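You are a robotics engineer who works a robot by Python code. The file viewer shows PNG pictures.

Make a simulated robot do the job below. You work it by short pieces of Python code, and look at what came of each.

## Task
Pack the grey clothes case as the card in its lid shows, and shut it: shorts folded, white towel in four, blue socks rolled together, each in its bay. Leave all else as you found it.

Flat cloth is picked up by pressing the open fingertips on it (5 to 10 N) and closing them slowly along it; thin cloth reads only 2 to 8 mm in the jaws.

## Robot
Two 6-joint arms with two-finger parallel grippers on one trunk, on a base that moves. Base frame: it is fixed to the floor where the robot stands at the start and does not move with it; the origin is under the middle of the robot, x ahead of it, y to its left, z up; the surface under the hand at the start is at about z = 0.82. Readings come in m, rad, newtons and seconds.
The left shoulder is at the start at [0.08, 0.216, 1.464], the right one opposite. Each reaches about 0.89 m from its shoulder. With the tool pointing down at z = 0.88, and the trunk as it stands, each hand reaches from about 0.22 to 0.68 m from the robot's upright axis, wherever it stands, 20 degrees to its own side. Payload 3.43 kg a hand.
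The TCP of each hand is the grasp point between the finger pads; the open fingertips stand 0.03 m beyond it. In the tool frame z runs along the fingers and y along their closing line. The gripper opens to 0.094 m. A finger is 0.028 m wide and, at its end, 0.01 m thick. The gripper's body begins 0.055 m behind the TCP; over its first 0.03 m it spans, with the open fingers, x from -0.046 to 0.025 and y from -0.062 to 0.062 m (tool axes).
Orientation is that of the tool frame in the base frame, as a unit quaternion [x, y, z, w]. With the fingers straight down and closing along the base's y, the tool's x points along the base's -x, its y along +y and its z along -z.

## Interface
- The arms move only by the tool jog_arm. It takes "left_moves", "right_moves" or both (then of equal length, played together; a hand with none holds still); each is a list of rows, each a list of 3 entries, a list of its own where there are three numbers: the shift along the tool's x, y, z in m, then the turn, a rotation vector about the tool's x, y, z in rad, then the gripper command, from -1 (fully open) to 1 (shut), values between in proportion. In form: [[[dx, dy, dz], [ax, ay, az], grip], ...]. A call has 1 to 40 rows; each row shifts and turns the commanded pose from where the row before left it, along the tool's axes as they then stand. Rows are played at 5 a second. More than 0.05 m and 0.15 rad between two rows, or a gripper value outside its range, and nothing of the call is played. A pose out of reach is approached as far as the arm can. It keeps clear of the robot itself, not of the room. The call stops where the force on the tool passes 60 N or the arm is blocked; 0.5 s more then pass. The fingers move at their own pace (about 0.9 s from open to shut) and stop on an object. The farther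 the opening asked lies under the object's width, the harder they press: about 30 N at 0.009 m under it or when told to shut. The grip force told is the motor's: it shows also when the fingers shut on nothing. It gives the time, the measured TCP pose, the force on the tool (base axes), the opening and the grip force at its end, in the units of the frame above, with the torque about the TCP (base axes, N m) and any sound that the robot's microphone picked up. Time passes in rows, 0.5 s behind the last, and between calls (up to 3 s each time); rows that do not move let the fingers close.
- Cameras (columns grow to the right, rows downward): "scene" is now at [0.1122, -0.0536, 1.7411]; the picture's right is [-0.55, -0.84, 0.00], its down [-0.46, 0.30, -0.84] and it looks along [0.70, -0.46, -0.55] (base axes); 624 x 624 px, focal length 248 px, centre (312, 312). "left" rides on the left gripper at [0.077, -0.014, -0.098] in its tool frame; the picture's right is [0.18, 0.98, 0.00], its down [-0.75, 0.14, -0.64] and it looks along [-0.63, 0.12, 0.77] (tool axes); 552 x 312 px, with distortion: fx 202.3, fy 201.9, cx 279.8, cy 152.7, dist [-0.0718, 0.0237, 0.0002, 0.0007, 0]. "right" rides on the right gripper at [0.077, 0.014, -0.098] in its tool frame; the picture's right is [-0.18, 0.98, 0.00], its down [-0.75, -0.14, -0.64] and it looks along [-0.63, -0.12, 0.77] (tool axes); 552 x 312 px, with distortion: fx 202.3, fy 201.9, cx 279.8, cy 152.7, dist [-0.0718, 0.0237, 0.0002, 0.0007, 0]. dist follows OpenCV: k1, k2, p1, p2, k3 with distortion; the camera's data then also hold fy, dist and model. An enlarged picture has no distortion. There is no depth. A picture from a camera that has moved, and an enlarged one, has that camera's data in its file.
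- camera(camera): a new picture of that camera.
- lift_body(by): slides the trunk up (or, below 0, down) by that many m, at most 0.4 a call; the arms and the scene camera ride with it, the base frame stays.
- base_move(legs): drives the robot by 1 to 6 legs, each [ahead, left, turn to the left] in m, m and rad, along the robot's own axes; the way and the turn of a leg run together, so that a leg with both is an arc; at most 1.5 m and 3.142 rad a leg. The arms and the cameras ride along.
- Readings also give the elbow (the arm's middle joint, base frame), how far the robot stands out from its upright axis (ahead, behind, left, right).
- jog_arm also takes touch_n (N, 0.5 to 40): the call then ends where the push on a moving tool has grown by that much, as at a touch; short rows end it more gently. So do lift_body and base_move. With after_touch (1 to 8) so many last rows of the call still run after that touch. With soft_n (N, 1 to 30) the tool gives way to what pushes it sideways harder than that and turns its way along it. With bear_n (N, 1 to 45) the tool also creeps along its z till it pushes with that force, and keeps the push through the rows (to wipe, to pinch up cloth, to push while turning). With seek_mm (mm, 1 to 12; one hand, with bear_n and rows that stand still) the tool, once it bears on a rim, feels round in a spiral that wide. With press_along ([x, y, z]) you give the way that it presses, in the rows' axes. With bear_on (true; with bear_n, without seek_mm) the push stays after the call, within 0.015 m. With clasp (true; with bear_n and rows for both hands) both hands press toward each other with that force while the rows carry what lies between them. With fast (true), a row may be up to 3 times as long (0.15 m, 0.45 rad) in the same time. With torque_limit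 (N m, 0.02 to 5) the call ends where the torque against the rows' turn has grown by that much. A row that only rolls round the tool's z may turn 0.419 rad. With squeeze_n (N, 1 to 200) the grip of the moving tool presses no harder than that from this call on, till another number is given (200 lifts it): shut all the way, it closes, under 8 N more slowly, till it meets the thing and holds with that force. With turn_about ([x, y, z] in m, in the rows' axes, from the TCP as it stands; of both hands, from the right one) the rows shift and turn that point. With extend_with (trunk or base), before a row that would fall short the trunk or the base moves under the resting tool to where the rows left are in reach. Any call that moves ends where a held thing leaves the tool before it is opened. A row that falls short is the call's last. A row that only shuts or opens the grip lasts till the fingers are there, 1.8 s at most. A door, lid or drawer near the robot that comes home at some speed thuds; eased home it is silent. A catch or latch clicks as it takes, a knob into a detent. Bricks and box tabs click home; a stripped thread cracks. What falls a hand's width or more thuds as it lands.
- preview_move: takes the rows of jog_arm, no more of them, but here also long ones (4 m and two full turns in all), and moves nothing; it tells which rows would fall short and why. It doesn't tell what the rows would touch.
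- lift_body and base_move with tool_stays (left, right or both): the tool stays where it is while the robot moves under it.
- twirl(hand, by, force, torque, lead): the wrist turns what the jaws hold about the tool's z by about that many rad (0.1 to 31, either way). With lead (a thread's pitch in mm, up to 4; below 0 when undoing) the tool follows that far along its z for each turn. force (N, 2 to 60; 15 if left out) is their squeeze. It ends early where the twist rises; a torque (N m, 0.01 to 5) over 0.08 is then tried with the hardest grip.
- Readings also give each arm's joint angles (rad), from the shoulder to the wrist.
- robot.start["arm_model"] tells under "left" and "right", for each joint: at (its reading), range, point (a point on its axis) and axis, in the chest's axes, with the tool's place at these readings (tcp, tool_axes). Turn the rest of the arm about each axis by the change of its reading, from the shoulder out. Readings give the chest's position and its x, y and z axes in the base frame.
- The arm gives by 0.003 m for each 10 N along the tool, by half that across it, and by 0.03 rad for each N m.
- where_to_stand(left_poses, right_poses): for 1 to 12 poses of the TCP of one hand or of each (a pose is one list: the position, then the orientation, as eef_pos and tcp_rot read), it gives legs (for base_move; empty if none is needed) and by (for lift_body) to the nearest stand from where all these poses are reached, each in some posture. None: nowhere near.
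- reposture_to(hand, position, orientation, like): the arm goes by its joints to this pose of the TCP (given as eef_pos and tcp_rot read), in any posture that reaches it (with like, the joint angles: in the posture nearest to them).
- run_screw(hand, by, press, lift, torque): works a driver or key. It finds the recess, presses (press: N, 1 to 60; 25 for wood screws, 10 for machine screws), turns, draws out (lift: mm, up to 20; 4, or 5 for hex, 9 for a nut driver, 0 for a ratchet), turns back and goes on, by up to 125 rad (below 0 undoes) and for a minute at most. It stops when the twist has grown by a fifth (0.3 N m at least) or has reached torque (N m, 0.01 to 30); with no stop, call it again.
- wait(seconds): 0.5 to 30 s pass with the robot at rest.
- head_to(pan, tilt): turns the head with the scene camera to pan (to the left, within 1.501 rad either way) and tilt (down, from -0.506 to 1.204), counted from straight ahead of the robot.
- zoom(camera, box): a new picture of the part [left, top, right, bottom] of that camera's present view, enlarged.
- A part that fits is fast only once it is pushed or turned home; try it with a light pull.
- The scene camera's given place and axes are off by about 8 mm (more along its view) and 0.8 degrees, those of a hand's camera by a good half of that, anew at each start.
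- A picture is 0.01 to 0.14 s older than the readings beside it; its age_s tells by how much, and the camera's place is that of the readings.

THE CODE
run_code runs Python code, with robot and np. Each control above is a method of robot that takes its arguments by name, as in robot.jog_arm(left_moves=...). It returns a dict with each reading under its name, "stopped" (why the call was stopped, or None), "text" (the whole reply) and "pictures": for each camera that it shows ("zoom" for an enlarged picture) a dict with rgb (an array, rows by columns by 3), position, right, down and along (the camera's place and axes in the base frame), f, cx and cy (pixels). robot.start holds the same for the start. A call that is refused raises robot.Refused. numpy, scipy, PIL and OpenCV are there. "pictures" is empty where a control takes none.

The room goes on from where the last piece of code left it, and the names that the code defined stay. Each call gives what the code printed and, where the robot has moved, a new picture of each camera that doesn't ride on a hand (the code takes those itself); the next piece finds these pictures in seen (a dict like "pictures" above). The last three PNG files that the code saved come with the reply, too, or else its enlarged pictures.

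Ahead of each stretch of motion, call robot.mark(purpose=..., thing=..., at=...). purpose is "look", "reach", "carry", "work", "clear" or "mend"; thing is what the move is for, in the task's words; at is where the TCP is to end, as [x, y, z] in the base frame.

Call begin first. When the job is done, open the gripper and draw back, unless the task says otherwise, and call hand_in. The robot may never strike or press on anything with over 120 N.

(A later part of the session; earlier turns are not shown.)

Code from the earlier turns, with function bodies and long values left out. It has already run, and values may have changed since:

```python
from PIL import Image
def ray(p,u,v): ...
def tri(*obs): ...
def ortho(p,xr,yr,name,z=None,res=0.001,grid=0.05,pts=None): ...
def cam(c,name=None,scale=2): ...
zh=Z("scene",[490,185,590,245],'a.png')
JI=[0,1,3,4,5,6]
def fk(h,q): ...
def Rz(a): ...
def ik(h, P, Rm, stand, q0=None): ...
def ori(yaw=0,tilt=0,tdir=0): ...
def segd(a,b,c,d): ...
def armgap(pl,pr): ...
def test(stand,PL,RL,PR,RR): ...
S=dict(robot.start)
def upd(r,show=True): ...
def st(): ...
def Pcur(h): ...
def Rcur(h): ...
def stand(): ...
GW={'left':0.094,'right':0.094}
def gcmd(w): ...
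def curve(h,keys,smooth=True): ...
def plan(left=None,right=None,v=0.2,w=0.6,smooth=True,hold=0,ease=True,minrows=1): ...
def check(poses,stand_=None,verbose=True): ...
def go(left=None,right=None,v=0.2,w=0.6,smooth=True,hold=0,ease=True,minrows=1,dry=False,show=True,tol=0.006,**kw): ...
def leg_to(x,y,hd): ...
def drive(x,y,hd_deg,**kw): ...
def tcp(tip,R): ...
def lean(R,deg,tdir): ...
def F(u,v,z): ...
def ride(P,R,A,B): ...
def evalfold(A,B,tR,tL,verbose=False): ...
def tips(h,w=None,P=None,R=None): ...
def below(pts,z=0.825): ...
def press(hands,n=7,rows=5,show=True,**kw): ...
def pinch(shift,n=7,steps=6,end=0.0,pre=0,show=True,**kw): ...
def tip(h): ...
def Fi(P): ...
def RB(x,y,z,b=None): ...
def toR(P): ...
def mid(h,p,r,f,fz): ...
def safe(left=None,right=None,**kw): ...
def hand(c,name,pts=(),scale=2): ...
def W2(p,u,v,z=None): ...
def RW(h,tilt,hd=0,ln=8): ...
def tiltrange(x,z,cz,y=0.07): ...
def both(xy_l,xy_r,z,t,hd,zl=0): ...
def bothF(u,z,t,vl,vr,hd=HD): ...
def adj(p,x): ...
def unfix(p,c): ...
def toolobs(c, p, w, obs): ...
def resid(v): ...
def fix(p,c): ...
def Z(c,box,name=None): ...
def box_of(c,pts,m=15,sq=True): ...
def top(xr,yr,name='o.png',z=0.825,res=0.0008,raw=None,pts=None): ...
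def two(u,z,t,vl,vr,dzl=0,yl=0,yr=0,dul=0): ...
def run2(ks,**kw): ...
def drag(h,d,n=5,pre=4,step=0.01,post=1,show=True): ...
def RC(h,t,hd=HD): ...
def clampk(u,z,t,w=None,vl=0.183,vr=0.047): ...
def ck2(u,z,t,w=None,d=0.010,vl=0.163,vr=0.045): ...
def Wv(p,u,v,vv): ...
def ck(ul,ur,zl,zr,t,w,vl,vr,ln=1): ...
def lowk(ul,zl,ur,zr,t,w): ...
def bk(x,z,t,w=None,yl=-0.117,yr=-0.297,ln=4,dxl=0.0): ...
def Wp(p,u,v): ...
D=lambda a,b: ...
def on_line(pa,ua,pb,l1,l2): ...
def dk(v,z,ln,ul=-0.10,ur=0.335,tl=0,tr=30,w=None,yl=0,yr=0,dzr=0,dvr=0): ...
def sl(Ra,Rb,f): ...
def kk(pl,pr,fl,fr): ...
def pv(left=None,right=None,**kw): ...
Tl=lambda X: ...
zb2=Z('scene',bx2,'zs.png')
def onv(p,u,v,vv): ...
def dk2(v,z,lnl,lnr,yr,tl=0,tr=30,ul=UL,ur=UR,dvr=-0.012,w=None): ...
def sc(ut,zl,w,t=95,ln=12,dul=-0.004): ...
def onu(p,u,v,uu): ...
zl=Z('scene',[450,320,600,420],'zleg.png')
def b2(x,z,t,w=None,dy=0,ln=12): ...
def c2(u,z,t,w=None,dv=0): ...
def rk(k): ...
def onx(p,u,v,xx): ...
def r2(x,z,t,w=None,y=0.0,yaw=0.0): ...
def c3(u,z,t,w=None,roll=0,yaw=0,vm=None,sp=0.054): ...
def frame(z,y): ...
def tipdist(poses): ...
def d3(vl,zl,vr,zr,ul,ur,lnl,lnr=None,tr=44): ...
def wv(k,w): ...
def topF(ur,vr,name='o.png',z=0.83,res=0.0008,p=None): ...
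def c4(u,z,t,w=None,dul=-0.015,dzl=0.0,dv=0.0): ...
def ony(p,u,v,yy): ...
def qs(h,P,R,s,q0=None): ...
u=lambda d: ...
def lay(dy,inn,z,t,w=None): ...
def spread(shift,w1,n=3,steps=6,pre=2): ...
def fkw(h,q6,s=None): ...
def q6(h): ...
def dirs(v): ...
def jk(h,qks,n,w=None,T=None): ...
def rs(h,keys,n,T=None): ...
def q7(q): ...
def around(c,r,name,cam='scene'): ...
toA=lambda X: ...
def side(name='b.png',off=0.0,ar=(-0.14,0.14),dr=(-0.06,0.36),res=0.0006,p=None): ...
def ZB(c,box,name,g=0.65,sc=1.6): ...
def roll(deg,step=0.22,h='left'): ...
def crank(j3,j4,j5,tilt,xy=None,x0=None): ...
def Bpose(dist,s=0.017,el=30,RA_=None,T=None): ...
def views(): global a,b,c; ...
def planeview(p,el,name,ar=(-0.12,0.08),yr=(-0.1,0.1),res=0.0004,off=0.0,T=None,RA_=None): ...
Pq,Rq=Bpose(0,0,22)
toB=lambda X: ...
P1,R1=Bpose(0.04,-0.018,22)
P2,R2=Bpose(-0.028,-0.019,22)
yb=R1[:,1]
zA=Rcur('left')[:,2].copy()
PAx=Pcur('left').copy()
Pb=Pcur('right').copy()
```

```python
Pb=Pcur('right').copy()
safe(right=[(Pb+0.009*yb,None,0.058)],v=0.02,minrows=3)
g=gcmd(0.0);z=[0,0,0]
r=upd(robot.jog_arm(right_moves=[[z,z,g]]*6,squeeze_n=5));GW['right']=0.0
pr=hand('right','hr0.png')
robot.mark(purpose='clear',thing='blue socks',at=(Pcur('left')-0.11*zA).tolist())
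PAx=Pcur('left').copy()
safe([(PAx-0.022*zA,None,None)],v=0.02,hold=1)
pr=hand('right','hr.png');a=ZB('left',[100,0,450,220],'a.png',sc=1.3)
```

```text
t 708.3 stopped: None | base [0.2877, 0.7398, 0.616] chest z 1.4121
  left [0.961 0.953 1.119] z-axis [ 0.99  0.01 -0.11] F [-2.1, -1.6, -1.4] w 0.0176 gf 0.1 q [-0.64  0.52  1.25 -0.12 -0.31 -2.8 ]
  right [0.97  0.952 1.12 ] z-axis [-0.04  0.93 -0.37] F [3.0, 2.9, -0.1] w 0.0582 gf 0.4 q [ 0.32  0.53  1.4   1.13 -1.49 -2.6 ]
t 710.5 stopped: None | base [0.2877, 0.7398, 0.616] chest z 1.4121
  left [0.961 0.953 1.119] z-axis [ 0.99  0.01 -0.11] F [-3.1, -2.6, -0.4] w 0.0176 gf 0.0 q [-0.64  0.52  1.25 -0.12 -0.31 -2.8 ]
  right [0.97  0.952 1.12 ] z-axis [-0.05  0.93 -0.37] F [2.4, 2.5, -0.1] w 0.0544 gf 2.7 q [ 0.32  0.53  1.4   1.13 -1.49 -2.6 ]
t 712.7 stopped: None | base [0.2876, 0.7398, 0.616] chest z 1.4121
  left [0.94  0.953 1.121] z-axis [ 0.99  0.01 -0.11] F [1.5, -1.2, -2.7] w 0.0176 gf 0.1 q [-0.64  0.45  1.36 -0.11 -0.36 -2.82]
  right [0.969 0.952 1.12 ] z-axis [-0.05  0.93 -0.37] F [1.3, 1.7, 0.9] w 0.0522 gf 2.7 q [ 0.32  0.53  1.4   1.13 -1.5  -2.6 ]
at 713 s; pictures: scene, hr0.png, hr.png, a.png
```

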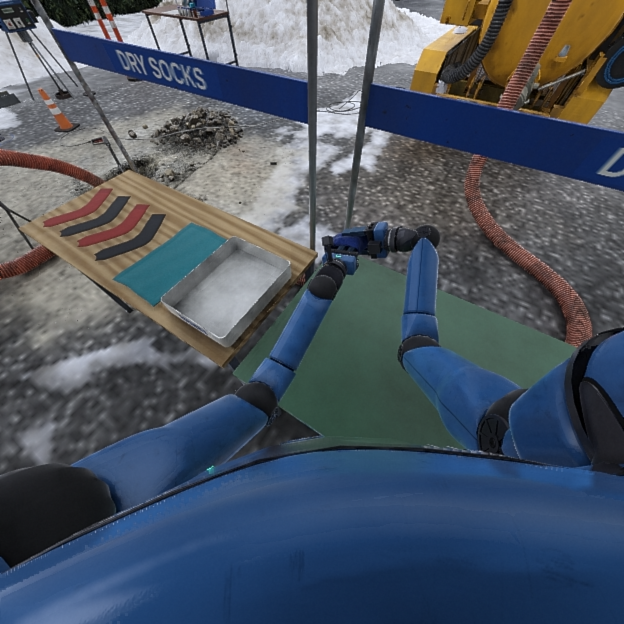

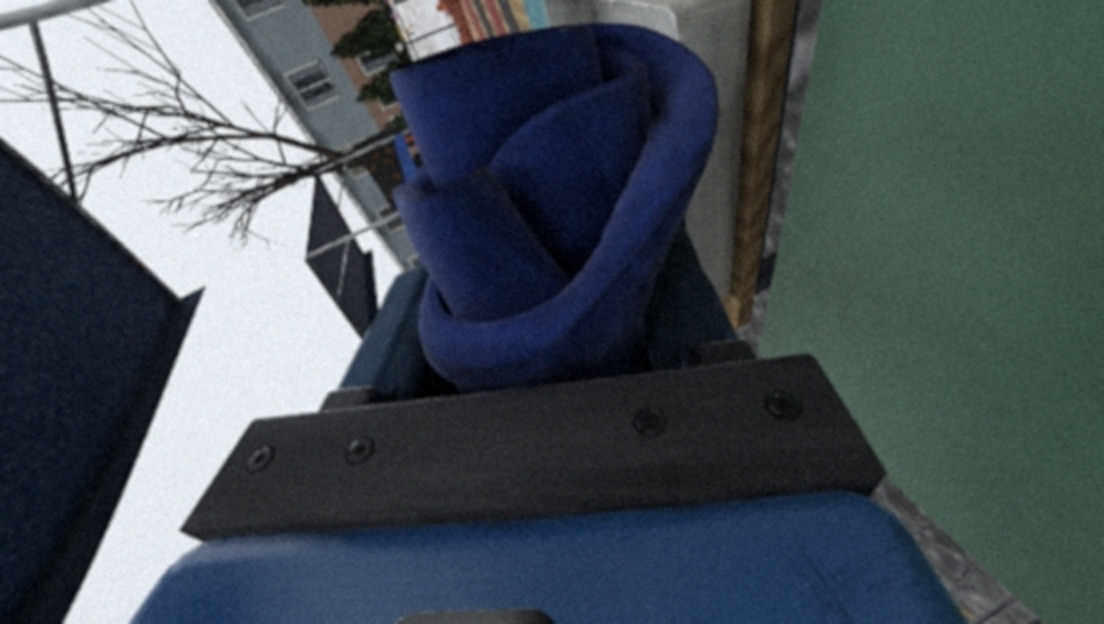

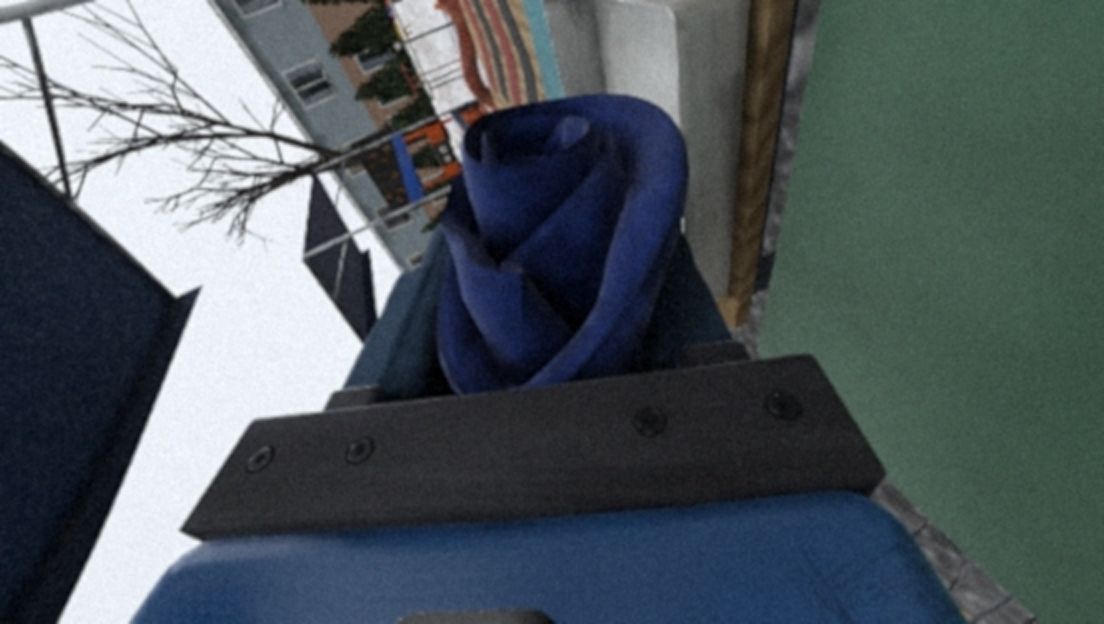

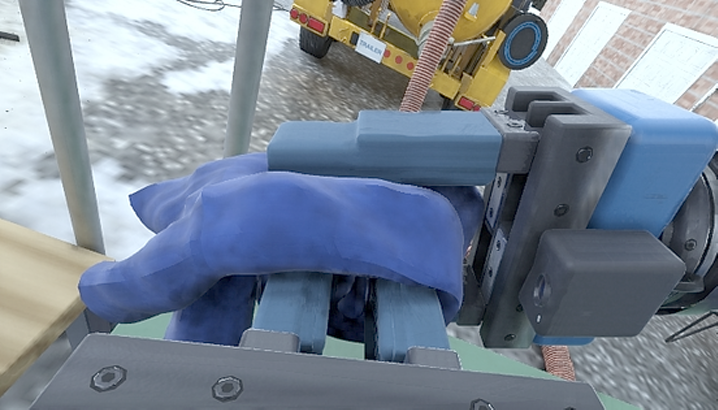

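```python
Pb=Pcur('right');Rb_=Rcur('right')
def inB(p,uu,vv,zb):
    o,d=ray(p,uu,vv);o=Rb_.T@(o-Pb);d=Rb_.T@d;t=(zb-o[2])/d[2];return (o+t*d).round(3)
for nm,(uu,vv),zs in [('core far rim',(520,110),(0.01,0.03)),('core near rim',(520,165),(-0.015,0.0)),('inner leg corner',(522,268),(-0.03,-0.015)),('inner leg top',(445,205),(-0.005,0.02)),('outer edge near',(560,370),(-0.045,-0.03)),('heel',(640,100),(0,0.02))]:
    print(nm,[inB(pr,uu/2,vv/2,zb) for zb in zs])
b=ZB('right',[180,30,380,200],'b.png',g=0.55)
c=around(tip('left')+[-0.01,0.0,-0.02],[0.07,0.08,0.07],'c.png')
```

```text
core far rim [array([0.048, 0.003, 0.01 ]), array([0.043, 0.001, 0.03 ])]
core near rim [array([ 0.043,  0.004, -0.015]), array([0.038, 0.002, 0.   ])]
inner leg corner [array([ 0.029,  0.002, -0.03 ]), array([ 0.019, -0.001, -0.015])]
inner leg top [array([ 0.034, -0.017, -0.005]), array([ 0.023, -0.027,  0.02 ])]
outer edge near [array([ 0.016,  0.007, -0.045]), array([-0.001,  0.004, -0.03 ])]
heel [array([0.047, 0.03 , 0.   ]), array([0.042, 0.033, 0.02 ])]
at 714 s; pictures: b.png, c.png
```

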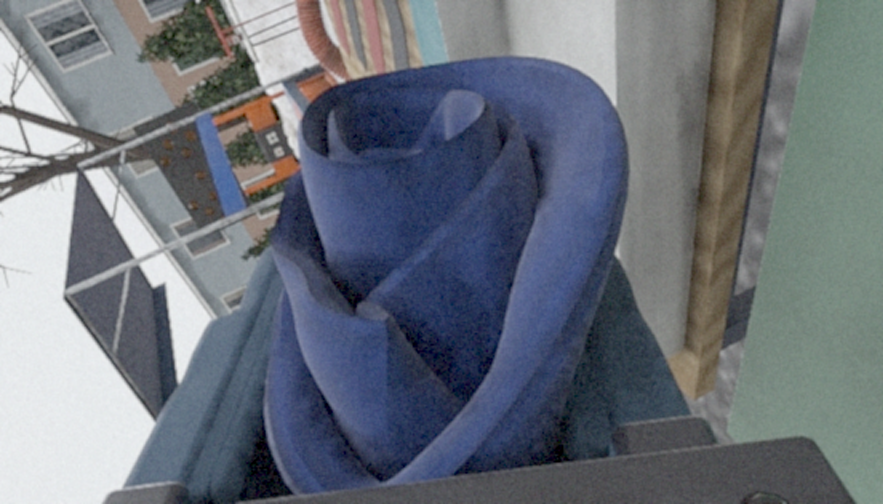

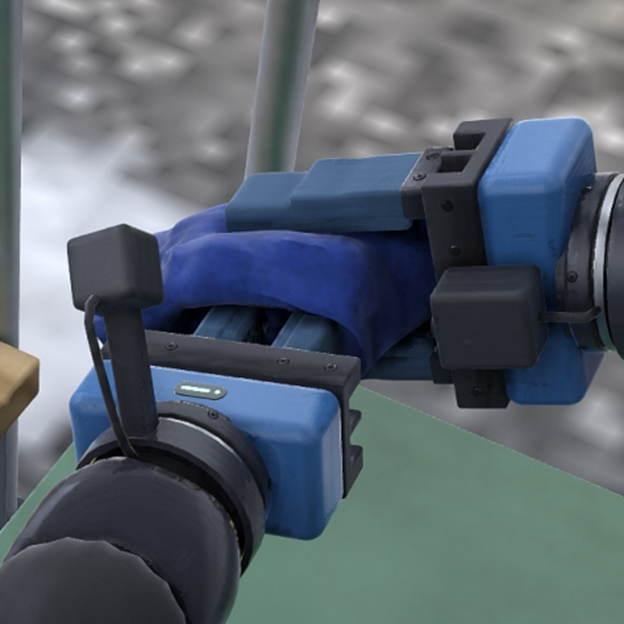

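```python
PAx=Pcur('left').copy()
safe([(PAx-0.019*zA,None,None)],v=0.02,hold=1)
print(Rcur('right').T@(tip('left')-Pcur('right')))
r=upd(robot.jog_arm(right_moves=[[z,z,g]]*6,squeeze_n=15))
b=ZB('right',[180,30,380,200],'b.png',g=0.55);a=ZB('left',[100,0,450,220],'a.png',sc=1.3)
c=around(tip('left')+[-0.0,0.0,-0.02],[0.07,0.08,0.07],'c.png')
```

```text
t 716.1 stopped: None | base [0.2877, 0.7398, 0.616] chest z 1.4121
  left [0.92  0.953 1.123] z-axis [ 0.99  0.01 -0.11] F [1.0, -1.8, -2.1] w 0.0173 gf 0.1 q [-0.64  0.4   1.46 -0.1  -0.4  -2.82]
  right [0.97  0.952 1.121] z-axis [-0.05  0.93 -0.37] F [0.4, 5.0, 3.0] w 0.0442 gf 2.9 q [ 0.32  0.53  1.4   1.13 -1.49 -2.6 ]
[-0.02   0.002  0.003]
t 718.2 stopped: None | base [0.2877, 0.7398, 0.616] chest z 1.4121
  left [0.918 0.953 1.123] z-axis [ 0.99  0.01 -0.11] F [-5.7, -1.7, -3.7] w 0.017 gf 0.1 q [-0.64  0.39  1.47 -0.1  -0.4  -2.82]
  right [0.972 0.952 1.122] z-axis [-0.04  0.93 -0.36] F [8.3, 3.4, 3.3] w 0.0262 gf 11.3 q [ 0.32  0.53  1.4   1.13 -1.49 -2.6 ]
at 719 s; pictures: scene, b.png, a.png, c.png
```

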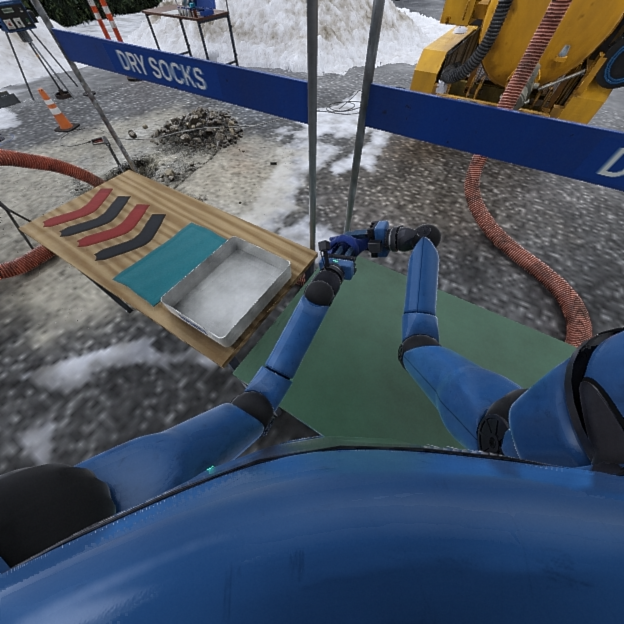

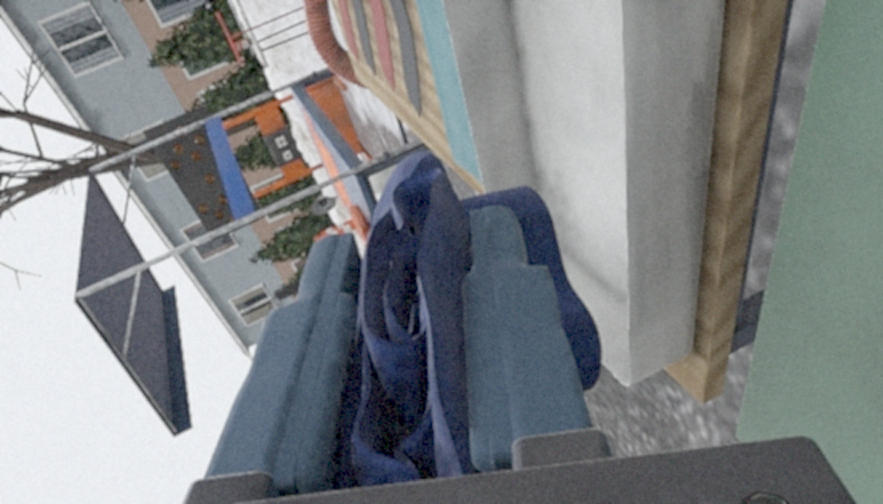

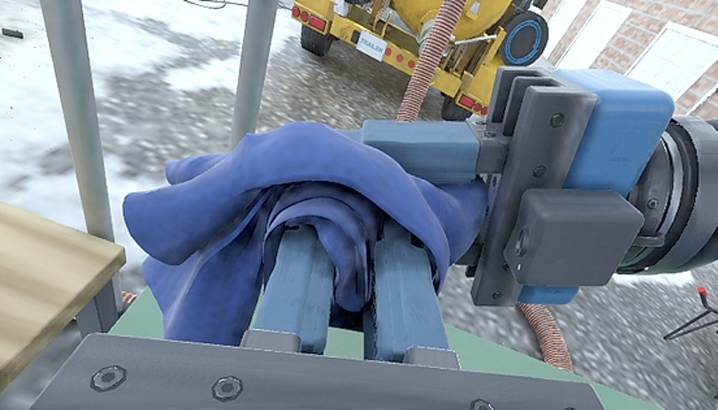

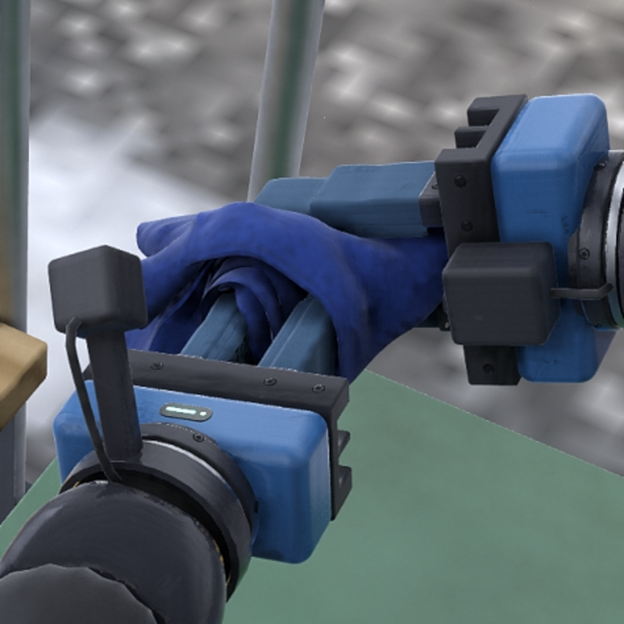

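```python
PAx=Pcur('left').copy()
safe([(PAx-0.035*zA,None,None)],v=0.025,hold=1)
b=ZB('right',[180,30,380,200],'b.png',g=0.55);a=ZB('left',[100,0,450,220],'a.png',sc=1.3)
c=around(tip('right')+[-0.04,-0.02,-0.02],[0.07,0.08,0.07],'c.png')
```

```text
t 724.6 stopped: None | base [0.2876, 0.7398, 0.616] chest z 1.4121
  left [0.886 0.953 1.127] z-axis [ 0.99  0.01 -0.11] F [0.8, 0.0, 0.2] w 0.0182 gf 0.0 q [-0.64  0.3   1.61 -0.07 -0.45 -2.85]
  right [0.97  0.952 1.119] z-axis [-0.04  0.93 -0.37] F [0.9, 2.5, -0.8] w 0.0179 gf 14.3 q [ 0.32  0.53  1.4   1.13 -1.49 -2.6 ]
at 726 s; pictures: scene, b.png, a.png, c.png
```

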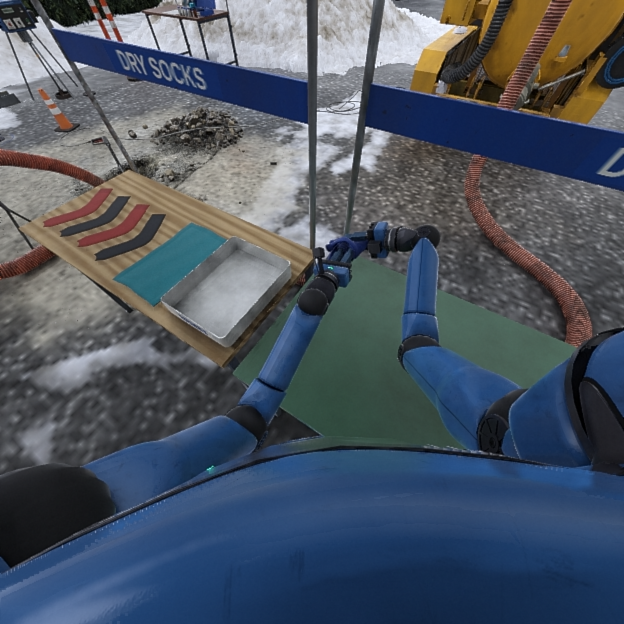

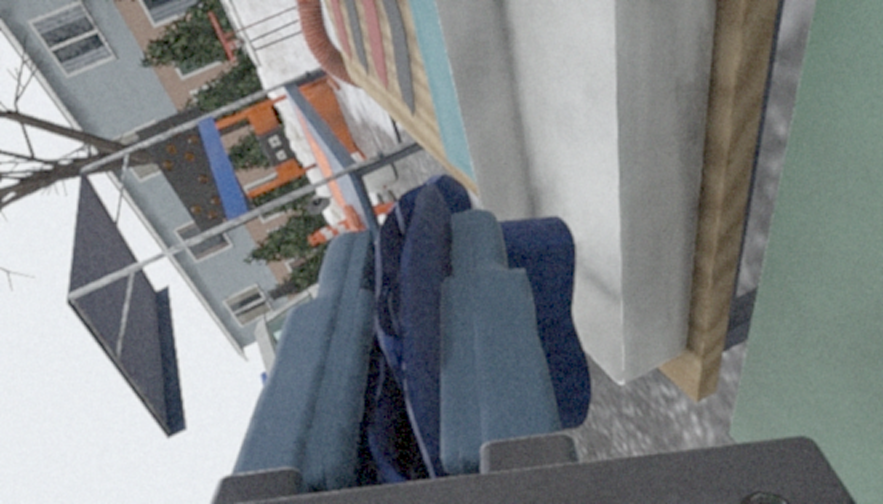

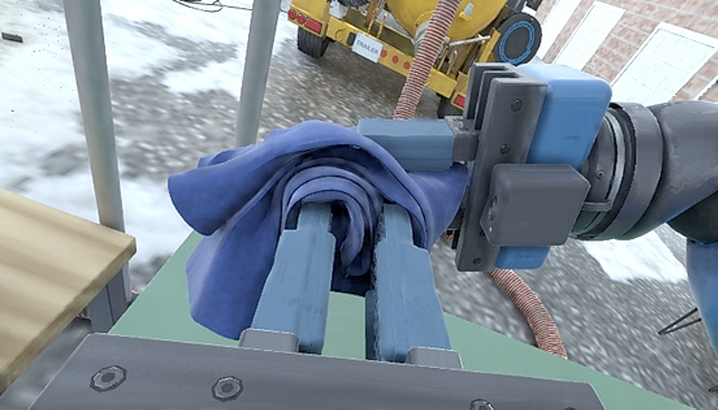

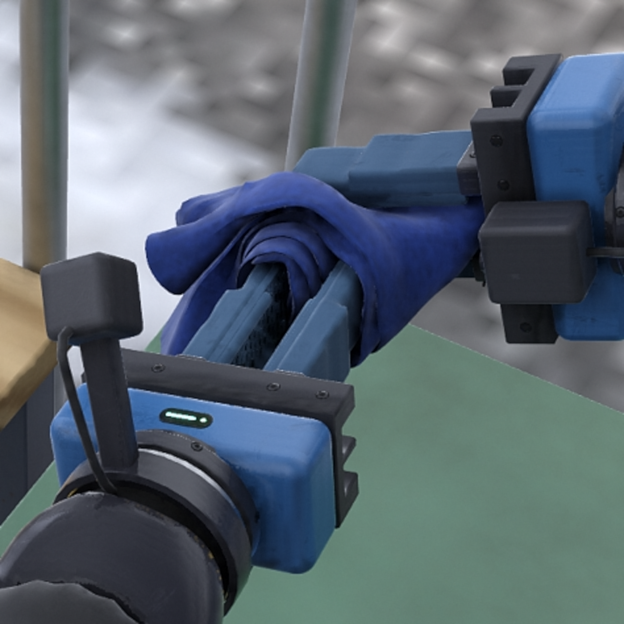

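```python
PAx=Pcur('left').copy()
safe([(PAx-0.03*zA,None,None),(PAx-0.085*zA,None,0.06)],v=0.06,hold=1)
b=ZB('right',[180,30,380,200],'b.png',g=0.55);a=ZB('left',[170,10,380,170],'a.png',sc=1.5)
c=around(tip('right')+[-0.04,-0.02,-0.02],[0.07,0.08,0.07],'c.png')
```

```text
t 731.0 stopped: None | base [0.2877, 0.7398, 0.616] chest z 1.4121
  left [0.801 0.951 1.137] z-axis [ 0.99  0.01 -0.1 ] F [0.5, -1.2, -0.1] w 0.0602 gf 0.1 q [-0.65  0.09  1.93 -0.08 -0.56 -2.85]
  right [0.97  0.952 1.12 ] z-axis [-0.04  0.93 -0.37] F [1.7, 2.5, -0.9] w 0.0179 gf 14.3 q [ 0.32  0.53  1.4   1.13 -1.49 -2.6 ]
at 731 s; pictures: scene, b.png, a.png, c.png
```

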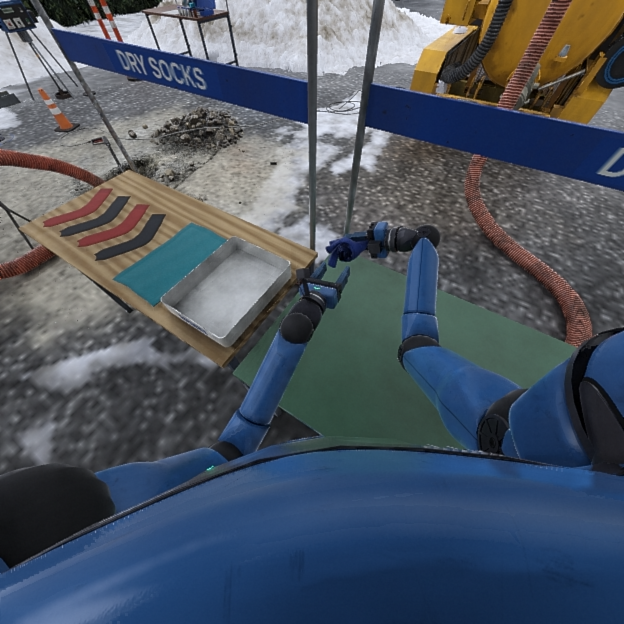

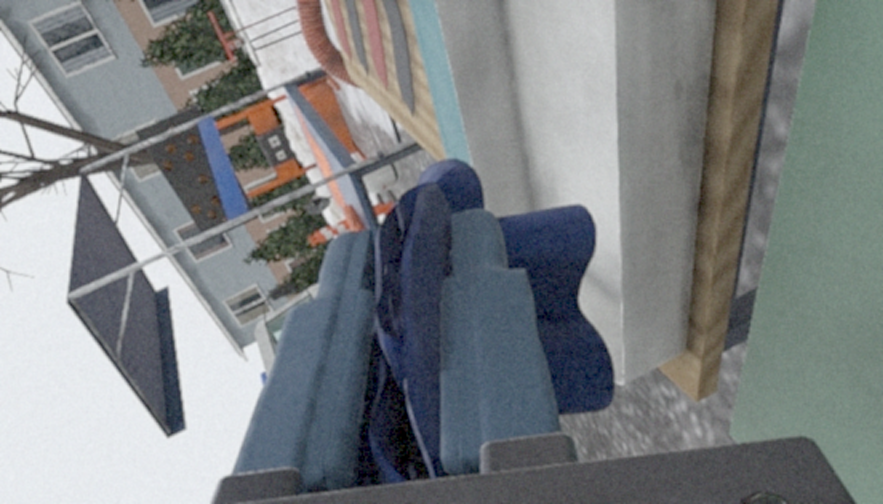

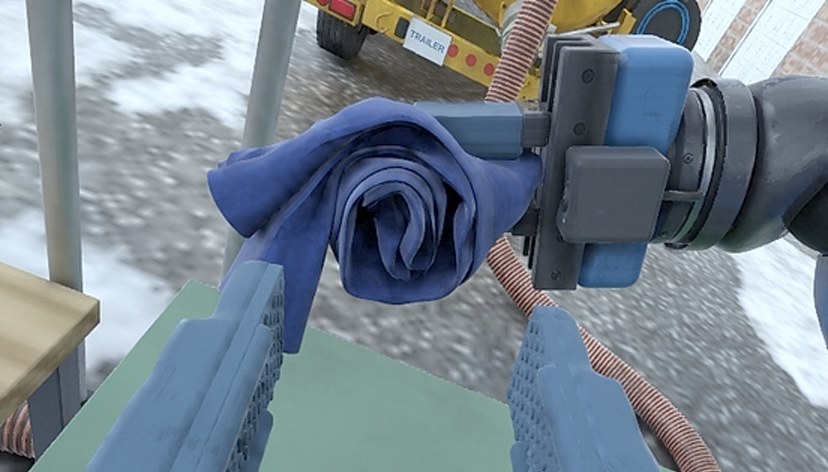

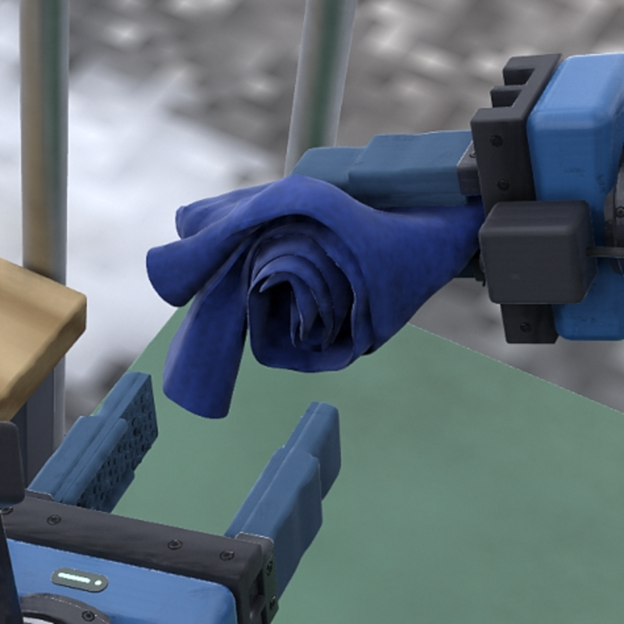

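```python
Image.fromarray(zh['rgb']).save('a.png');Image.fromarray(zl['rgb']).save('b.png');Image.fromarray(zb2['rgb']).save('c.png')
print(zh['position'],zl['position'],zb2['position'])
```

```text
[0.107 0.037 1.716] [0.009 0.654 1.651] [0.223 0.326 1.73 ]
at 731 s; pictures: a.png, b.png, c.png
```

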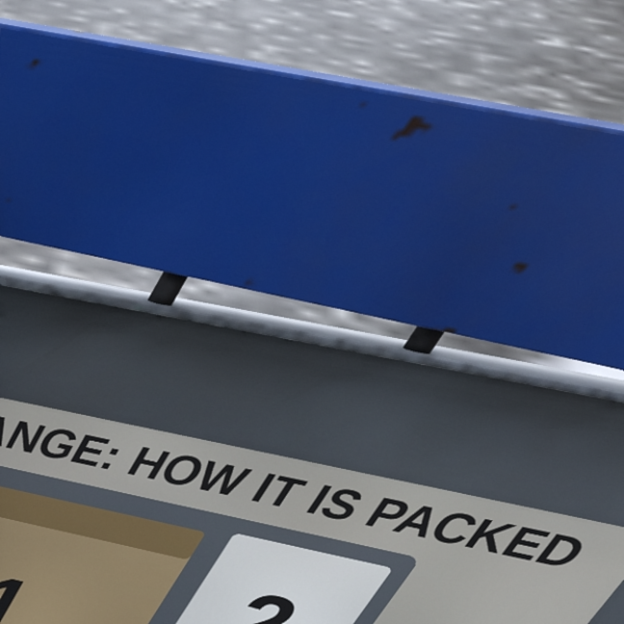

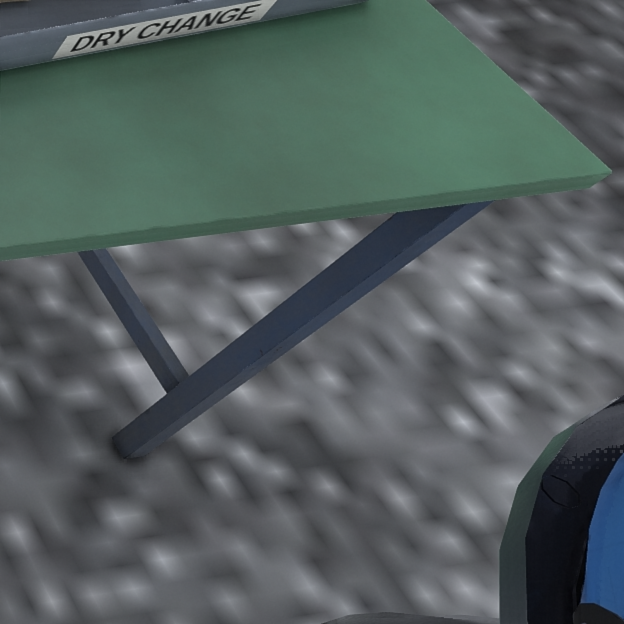

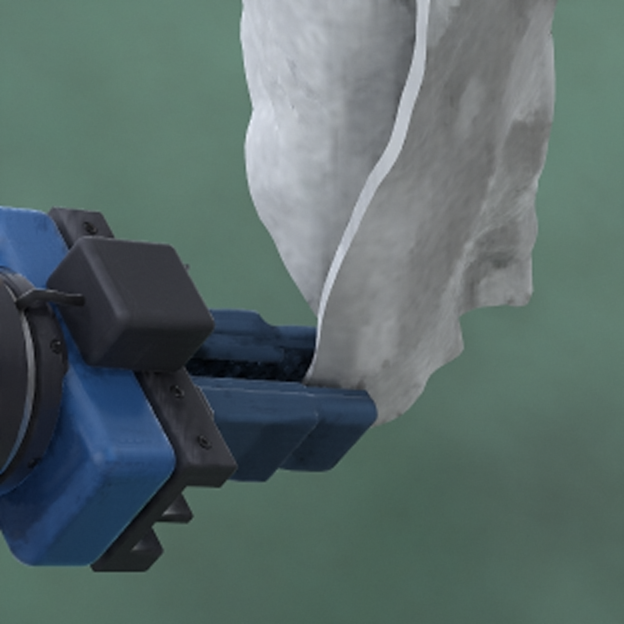

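```python
SBAY=(0.20,-0.21,np.radians(-8),1.41);SLID=(0.21,0.02,np.radians(-15),1.41)
for nm,tp,t in [('carry',[0.64,-0.505,0.97],3),('touch',[0.645,-0.505,0.88],-8),('drag',[0.70,-0.505,0.835],-5),('end',[0.69,-0.505,0.83],15)]:
    R=ori(90,t,0);print(nm,*qs('right',tcp(tp,R),R,SBAY,S['right_joint angles']))
def lidpose(phi,r=0.28,deep=0.022,y=-0.015,H=(1.03,0.88)):
    "phi: lid's angle from upright toward the robot"
    a=np.radians(phi);e=np.array([-np.sin(a),0,np.cos(a)]);n=np.array([np.cos(a),0,np.sin(a)])
    R=frame(n,[0,1,0]);return tcp(np.array([H[0],y,H[1]])+r*e+deep*n,R),R
q=None
for phi,dp in [(-16,-0.2),(-16,0.022),(0,0.022),(15,0.022),(30,0.022),(45,0.022)]:
    P,R=lidpose(phi,deep=dp);q,e,pp=ik('left',P,R,SLID,q);print(phi,P,q[JI],round(e,4),dirs(R[:,0]))
Rc=ori(90,3,0);Pc,Rc2=ride(tcp([0.64,-0.505,0.97],Rc),Rc,SBAY,stand())
qc=ik('right',Pc,Rc2,stand(),S['right_joint angles'])[0][JI]
P,R=lidpose(-16,deep=-0.2);Pl_,Rl_=ride(P,R,SLID,stand());ql=ik('left',Pl_,Rl_,stand())[0][JI];print(Pc,qc,Pl_,ql)
kr=jk('right',[qc],16);kl=jk('left',[[-0.4,0.1,1.95,0.2,-0.65,-1.9],ql],16,T=[0,0.35,1])
for k,l in list(zip(kr,kl))[1::2]: print(k[0],dirs(k[1][:,2]),dirs(-k[1][:,1]),'|',l[0])
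out,poses=plan(kl,kr,v=0.2,w=0.7);check(poses)
```

```text
carry [ 0.04  0.13  2.    0.01 -2.01 -1.75] 0.0179 [ 0.33 -0.45  1.06]
touch [ 0.02  0.23  1.61 -0.02 -1.97 -1.74] 0.0 [ 0.37 -0.45  1.07]
drag [ 0.01  0.34  1.3  -0.01 -1.73 -1.72] 0.0 [ 0.4  -0.46  1.08]
end [ 0.04  0.08  1.62  0.05 -1.44 -1.75] 0.0 [ 0.31 -0.45  1.05]
-16 [ 0.886 -0.015  1.213] [-0.31   0.334  1.986 -0.605 -1.155  0.448] 0.0 (180.0, -74.0)
-16 [ 1.099 -0.015  1.151] [-0.117  0.79   0.979 -0.673 -0.607  0.689] 0.0 (180.0, -74.0)
0 [ 1.022 -0.015  1.16 ] [-0.178  0.505  1.335 -1.055 -0.511  0.994] 0.0 (0.0, -90.0)
15 [ 0.95  -0.015  1.148] [-0.237  0.312  1.433 -1.8   -0.495  1.689] 0.0 (0.0, -75.0)
30 [ 0.883 -0.015  1.118] [-0.289  0.203  1.337 -2.427 -0.764  2.284] 0.0 (0.0, -60.0)
45 [ 0.826 -0.015  1.072] [-0.321  0.224  1.017 -2.717 -1.234  2.558] 0.0 (0.0, -45.0)
[0.809 0.826 1.   ] [ 0.044  0.132  1.996  0.011 -2.007 -1.749] [0.747 1.238 1.213] [-0.31   0.331  1.983 -0.607 -1.15   0.452]
[0.946 0.95  1.09 ] (94.0, -30.3) (73.5, 58.0) | [0.8   0.998 1.137]
[0.923 0.943 1.063] (94.6, -38.8) (71.4, 48.9) | [0.795 1.039 1.137]
[0.902 0.932 1.039] (94.5, -47.1) (68.8, 40.0) | [0.791 1.063 1.136]
[0.882 0.916 1.02 ] (93.4, -55.3) (65.6, 31.5) | [0.79  1.083 1.137]
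[0.863 0.897 1.006] (90.8, -63.3) (61.5, 23.7) | [0.79  1.11  1.143]
[0.845 0.875 0.996] (85.4, -70.9) (56.5, 16.8) | [0.786 1.145 1.155]
[0.828 0.851 0.991] (72.9, -78.0) (50.4, 11.1) | [0.773 1.189 1.177]
[0.81  0.826 0.99 ] (37.5, -83.1) (43.3, 6.9) | [0.745 1.237 1.212]
left rows 27 max err 0.000 at 1 min elbow z 1.05 max dq 0.15 end q [-0.31  0.33  1.99 -0.61 -1.15  0.45]
right rows 27 max err 0.000 at 27 min elbow z 1.06 max dq 0.05 end q [ 0.05  0.13  2.    0.01 -2.01 -1.75]
min arm gap 0.16 at 3
at 731 s; pictures: none, as the robot has not moved
```

```python
Rc=ori(90,9,0);Pc,Rc2=ride(tcp([0.65,-0.505,0.975],Rc),Rc,SBAY,stand())
qc,e,_=ik('right',Pc,Rc2,stand(),S['right_joint angles']);qc=qc[JI];print(qc,e)
qr0=q6('right')
kr=jk('right',[qr0+0.06*(qc-qr0),qc],16,T=[0,0.2,1]);kl=jk('left',[[-0.38,0.08,2.02,0.1,-0.65,-2.2],ql],16,0.03,T=[0,0.25,1])
out,poses=plan(kl,kr,v=0.2,w=0.7);check(poses)
robot.mark(purpose='carry',thing='blue socks',at=[0.645,-0.505,1.0])
safe(kl,kr,v=0.2,w=0.7)
c=around(tip('right')+[-0.02,0.03,0.0],[0.07,0.08,0.08],'c.png');pr=hand('right','hr.png')
```

```text
[ 0.052  0.138  2.029  0.033 -2.007 -1.746] 0.001357320302607031
left rows 27 max err 0.000 at 26 min elbow z 1.05 max dq 0.15 end q [-0.31  0.33  1.99 -0.61 -1.15  0.45]
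right rows 27 max err 0.000 at 27 min elbow z 1.06 max dq 0.06 end q [ 0.05  0.13  2.03  0.03 -2.01 -1.75]
min arm gap 0.17 at 0
t 736.9 stopped: None | base [0.2876, 0.7398, 0.616] chest z 1.4121
  left [0.745 1.237 1.211] z-axis [ 0.61  0.74 -0.28] F [-2.1, 1.1, 1.1] w 0.0301 gf 0.0 q [-0.31  0.33  1.98 -0.61 -1.16  0.46]
  right [0.813 0.829 1.004] z-axis [ 0.12  0.11 -0.99] F [2.8, 3.5, 2.6] w 0.0176 gf 13.5 q [ 0.05  0.14  2.03  0.03 -2.01 -1.75]
at 737 s; pictures: scene, c.png, hr.png
```

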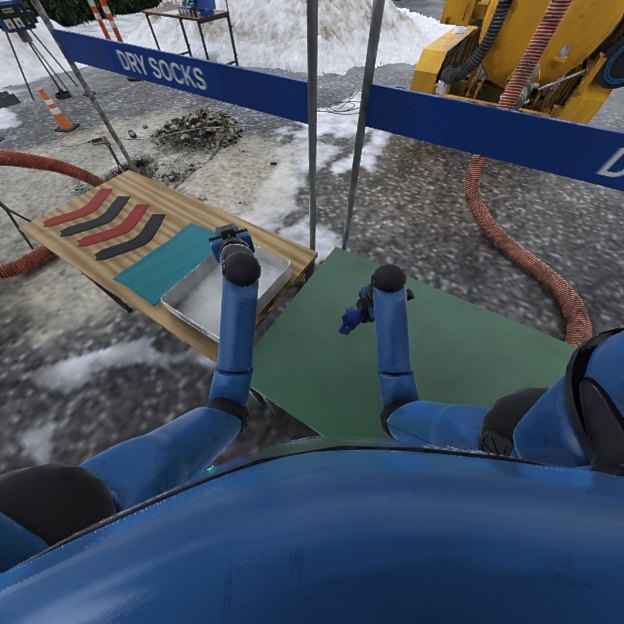

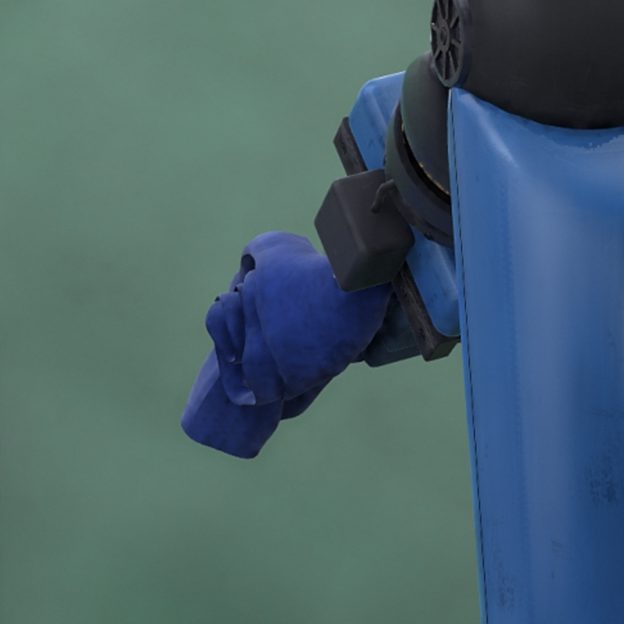

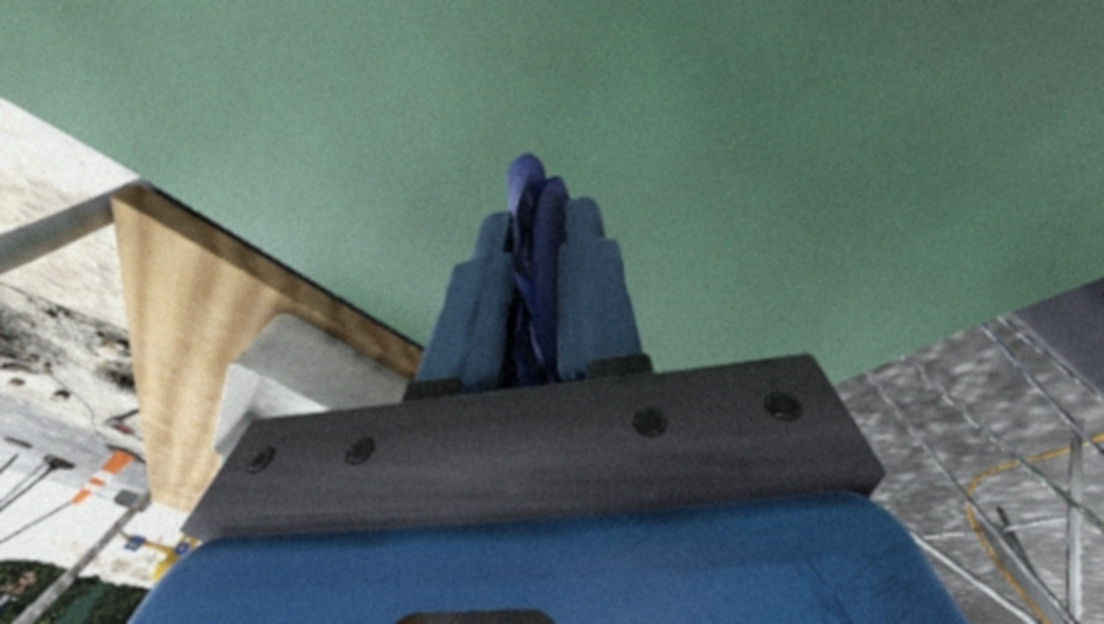

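```python
Pb=Pcur('right');Rb_=Rcur('right')
def onB(p,uu,vv,ax,val):
    Pb=Pcur('right');Rb_=Rcur('right');o,d=ray(p,uu,vv);ob=Rb_.T@(o-Pb);db=Rb_.T@d;t=(val-ob[ax])/db[ax];return (ob+t*db).round(3),(o+t*d).round(3)
for yb_ in (-0.03,-0.015,0): print(yb_,onB(c,183,428,1,yb_),onB(c,250,457,1,yb_))
```

```text
-0.03 (array([-0.05 , -0.03 ,  0.217]), array([0.825, 0.909, 0.794])) (array([ 0.002, -0.03 ,  0.304]), array([0.871, 0.881, 0.708]))
-0.015 (array([-0.063, -0.015,  0.167]), array([0.8  , 0.903, 0.841])) (array([-0.014, -0.015,  0.249]), array([0.844, 0.876, 0.76 ]))
0 (array([-0.075,  0.   ,  0.117]), array([0.775, 0.896, 0.888])) (array([-0.029, -0.   ,  0.195]), array([0.816, 0.871, 0.811]))
at 737 s; pictures: none, as the robot has not moved
```

```python
upd(robot.lift_body(by=0.045))
drive(0.21,0.40,-3)
zs1=Z('scene',box_of('scene',[[0.98,-0.62,0.86],[1.22,0.02,1.42],[0.98,0.02,0.86],[1.22,-0.62,1.42]],3),'a.png')
zs2=around([1.15,-0.15,1.31],[0.08,0.2,0.08],'b.png')
pl=hand('left','hl.png')
```

```text
t 738.6 stopped: None | base [0.2876, 0.7398, 0.616] chest z 1.4565
  left [0.745 1.238 1.255] z-axis [ 0.61  0.74 -0.28] F [-1.2, -1.0, 0.0] w 0.0301 gf 0.0 q [-0.31  0.33  1.98 -0.61 -1.16  0.46]
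  right [0.813 0.83  1.048] z-axis [ 0.12  0.11 -0.99] F [2.0, 1.8, 0.9] w 0.0176 gf 13.1 q [ 0.05  0.14  2.03  0.03 -2.01 -1.76]
t 742.1 stopped: None | base [0.2088, 0.4023, -0.043] chest z 1.4566
  left [0.875 0.511 1.256] z-axis [ 0.94  0.21 -0.28] F [-1.0, 0.6, -0.6] w 0.0301 gf 0.1 q [-0.31  0.33  1.98 -0.61 -1.16  0.45]
  right [0.679 0.148 1.049] z-axis [ 0.16  0.02 -0.99] F [1.1, 0.9, -1.9] w 0.0176 gf 13.1 q [ 0.05  0.14  2.03  0.03 -2.01 -1.76]
at 743 s; pictures: scene, a.png, b.png, hl.png
```

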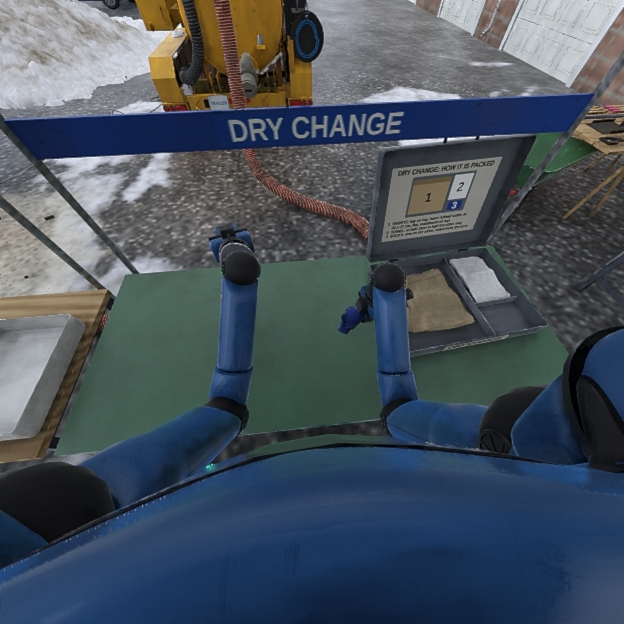

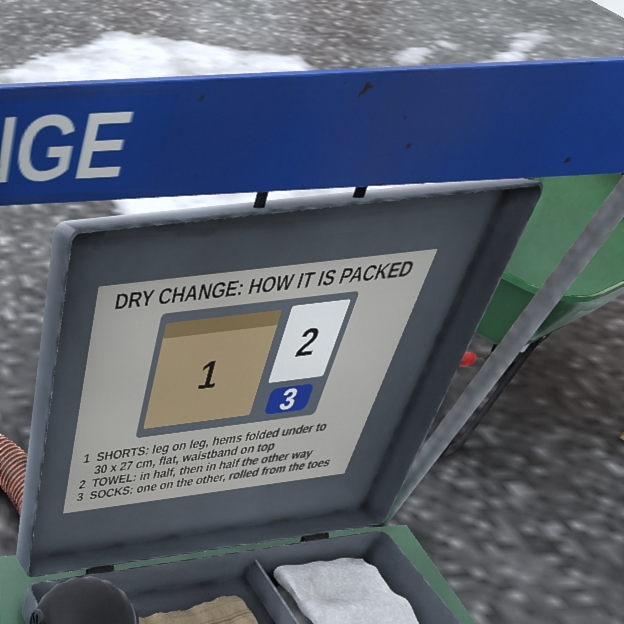

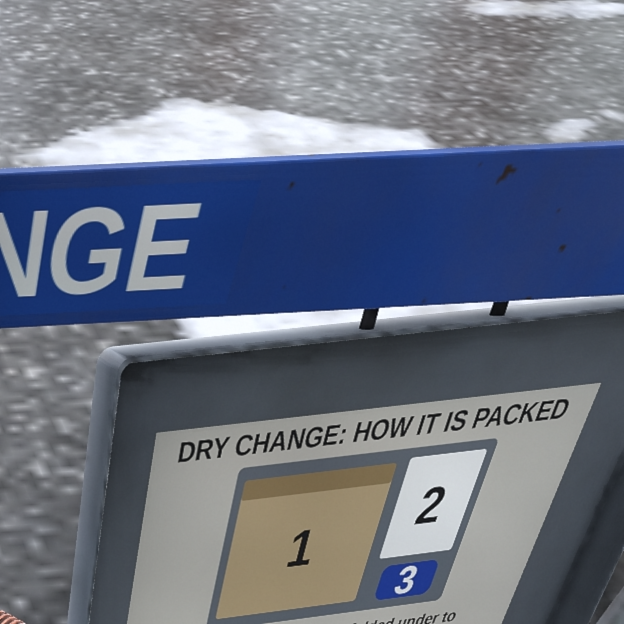

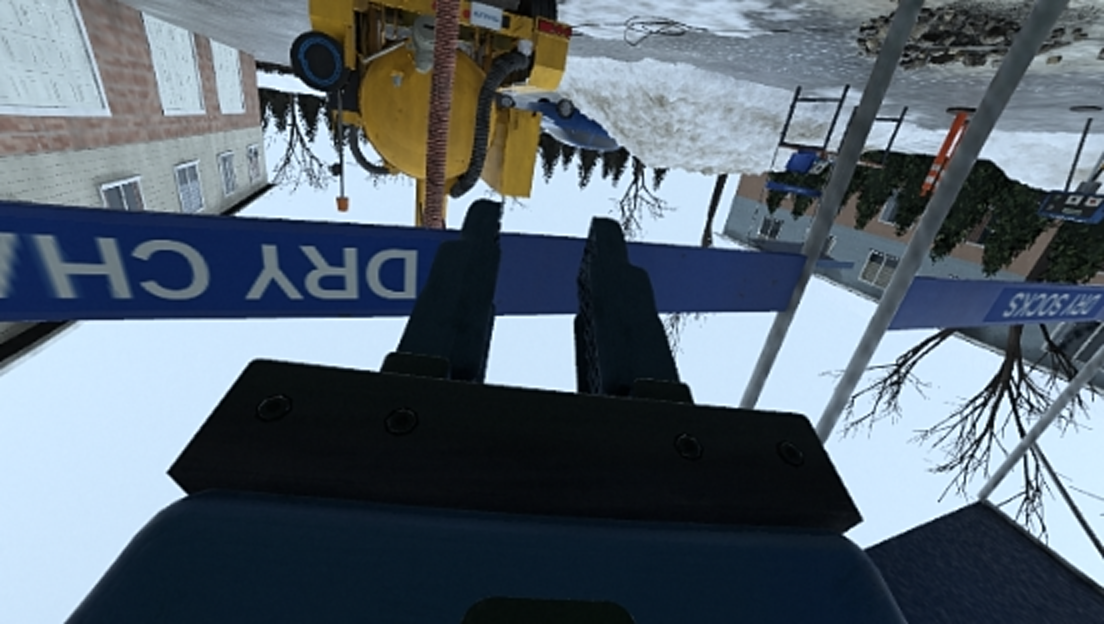

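```python
plB=pl
drive(0.20,-0.21,-8)
pB=top((0.55,1.08),(-0.65,-0.25),'o.png',z=0.85,res=0.0006,raw='raw.png')
pr=hand('right','hr.png');pl=hand('left',None)
```

```text
t 748.9 stopped: None | base [0.1948, -0.201, -0.161] chest z 1.4565
  left [ 0.87  -0.171  1.256] z-axis [ 0.95  0.1  -0.28] F [-1.7, 3.6, 4.1] w 0.0301 gf 0.1 q [-0.31  0.33  1.98 -0.61 -1.16  0.45]
  right [ 0.632 -0.508  1.049] z-axis [ 0.16 -0.   -0.99] F [3.1, 0.6, -1.3] w 0.0176 gf 12.8 q [ 0.05  0.14  2.03  0.03 -2.01 -1.76]
at 750 s; pictures: scene, raw.png, o.png, hr.png
```

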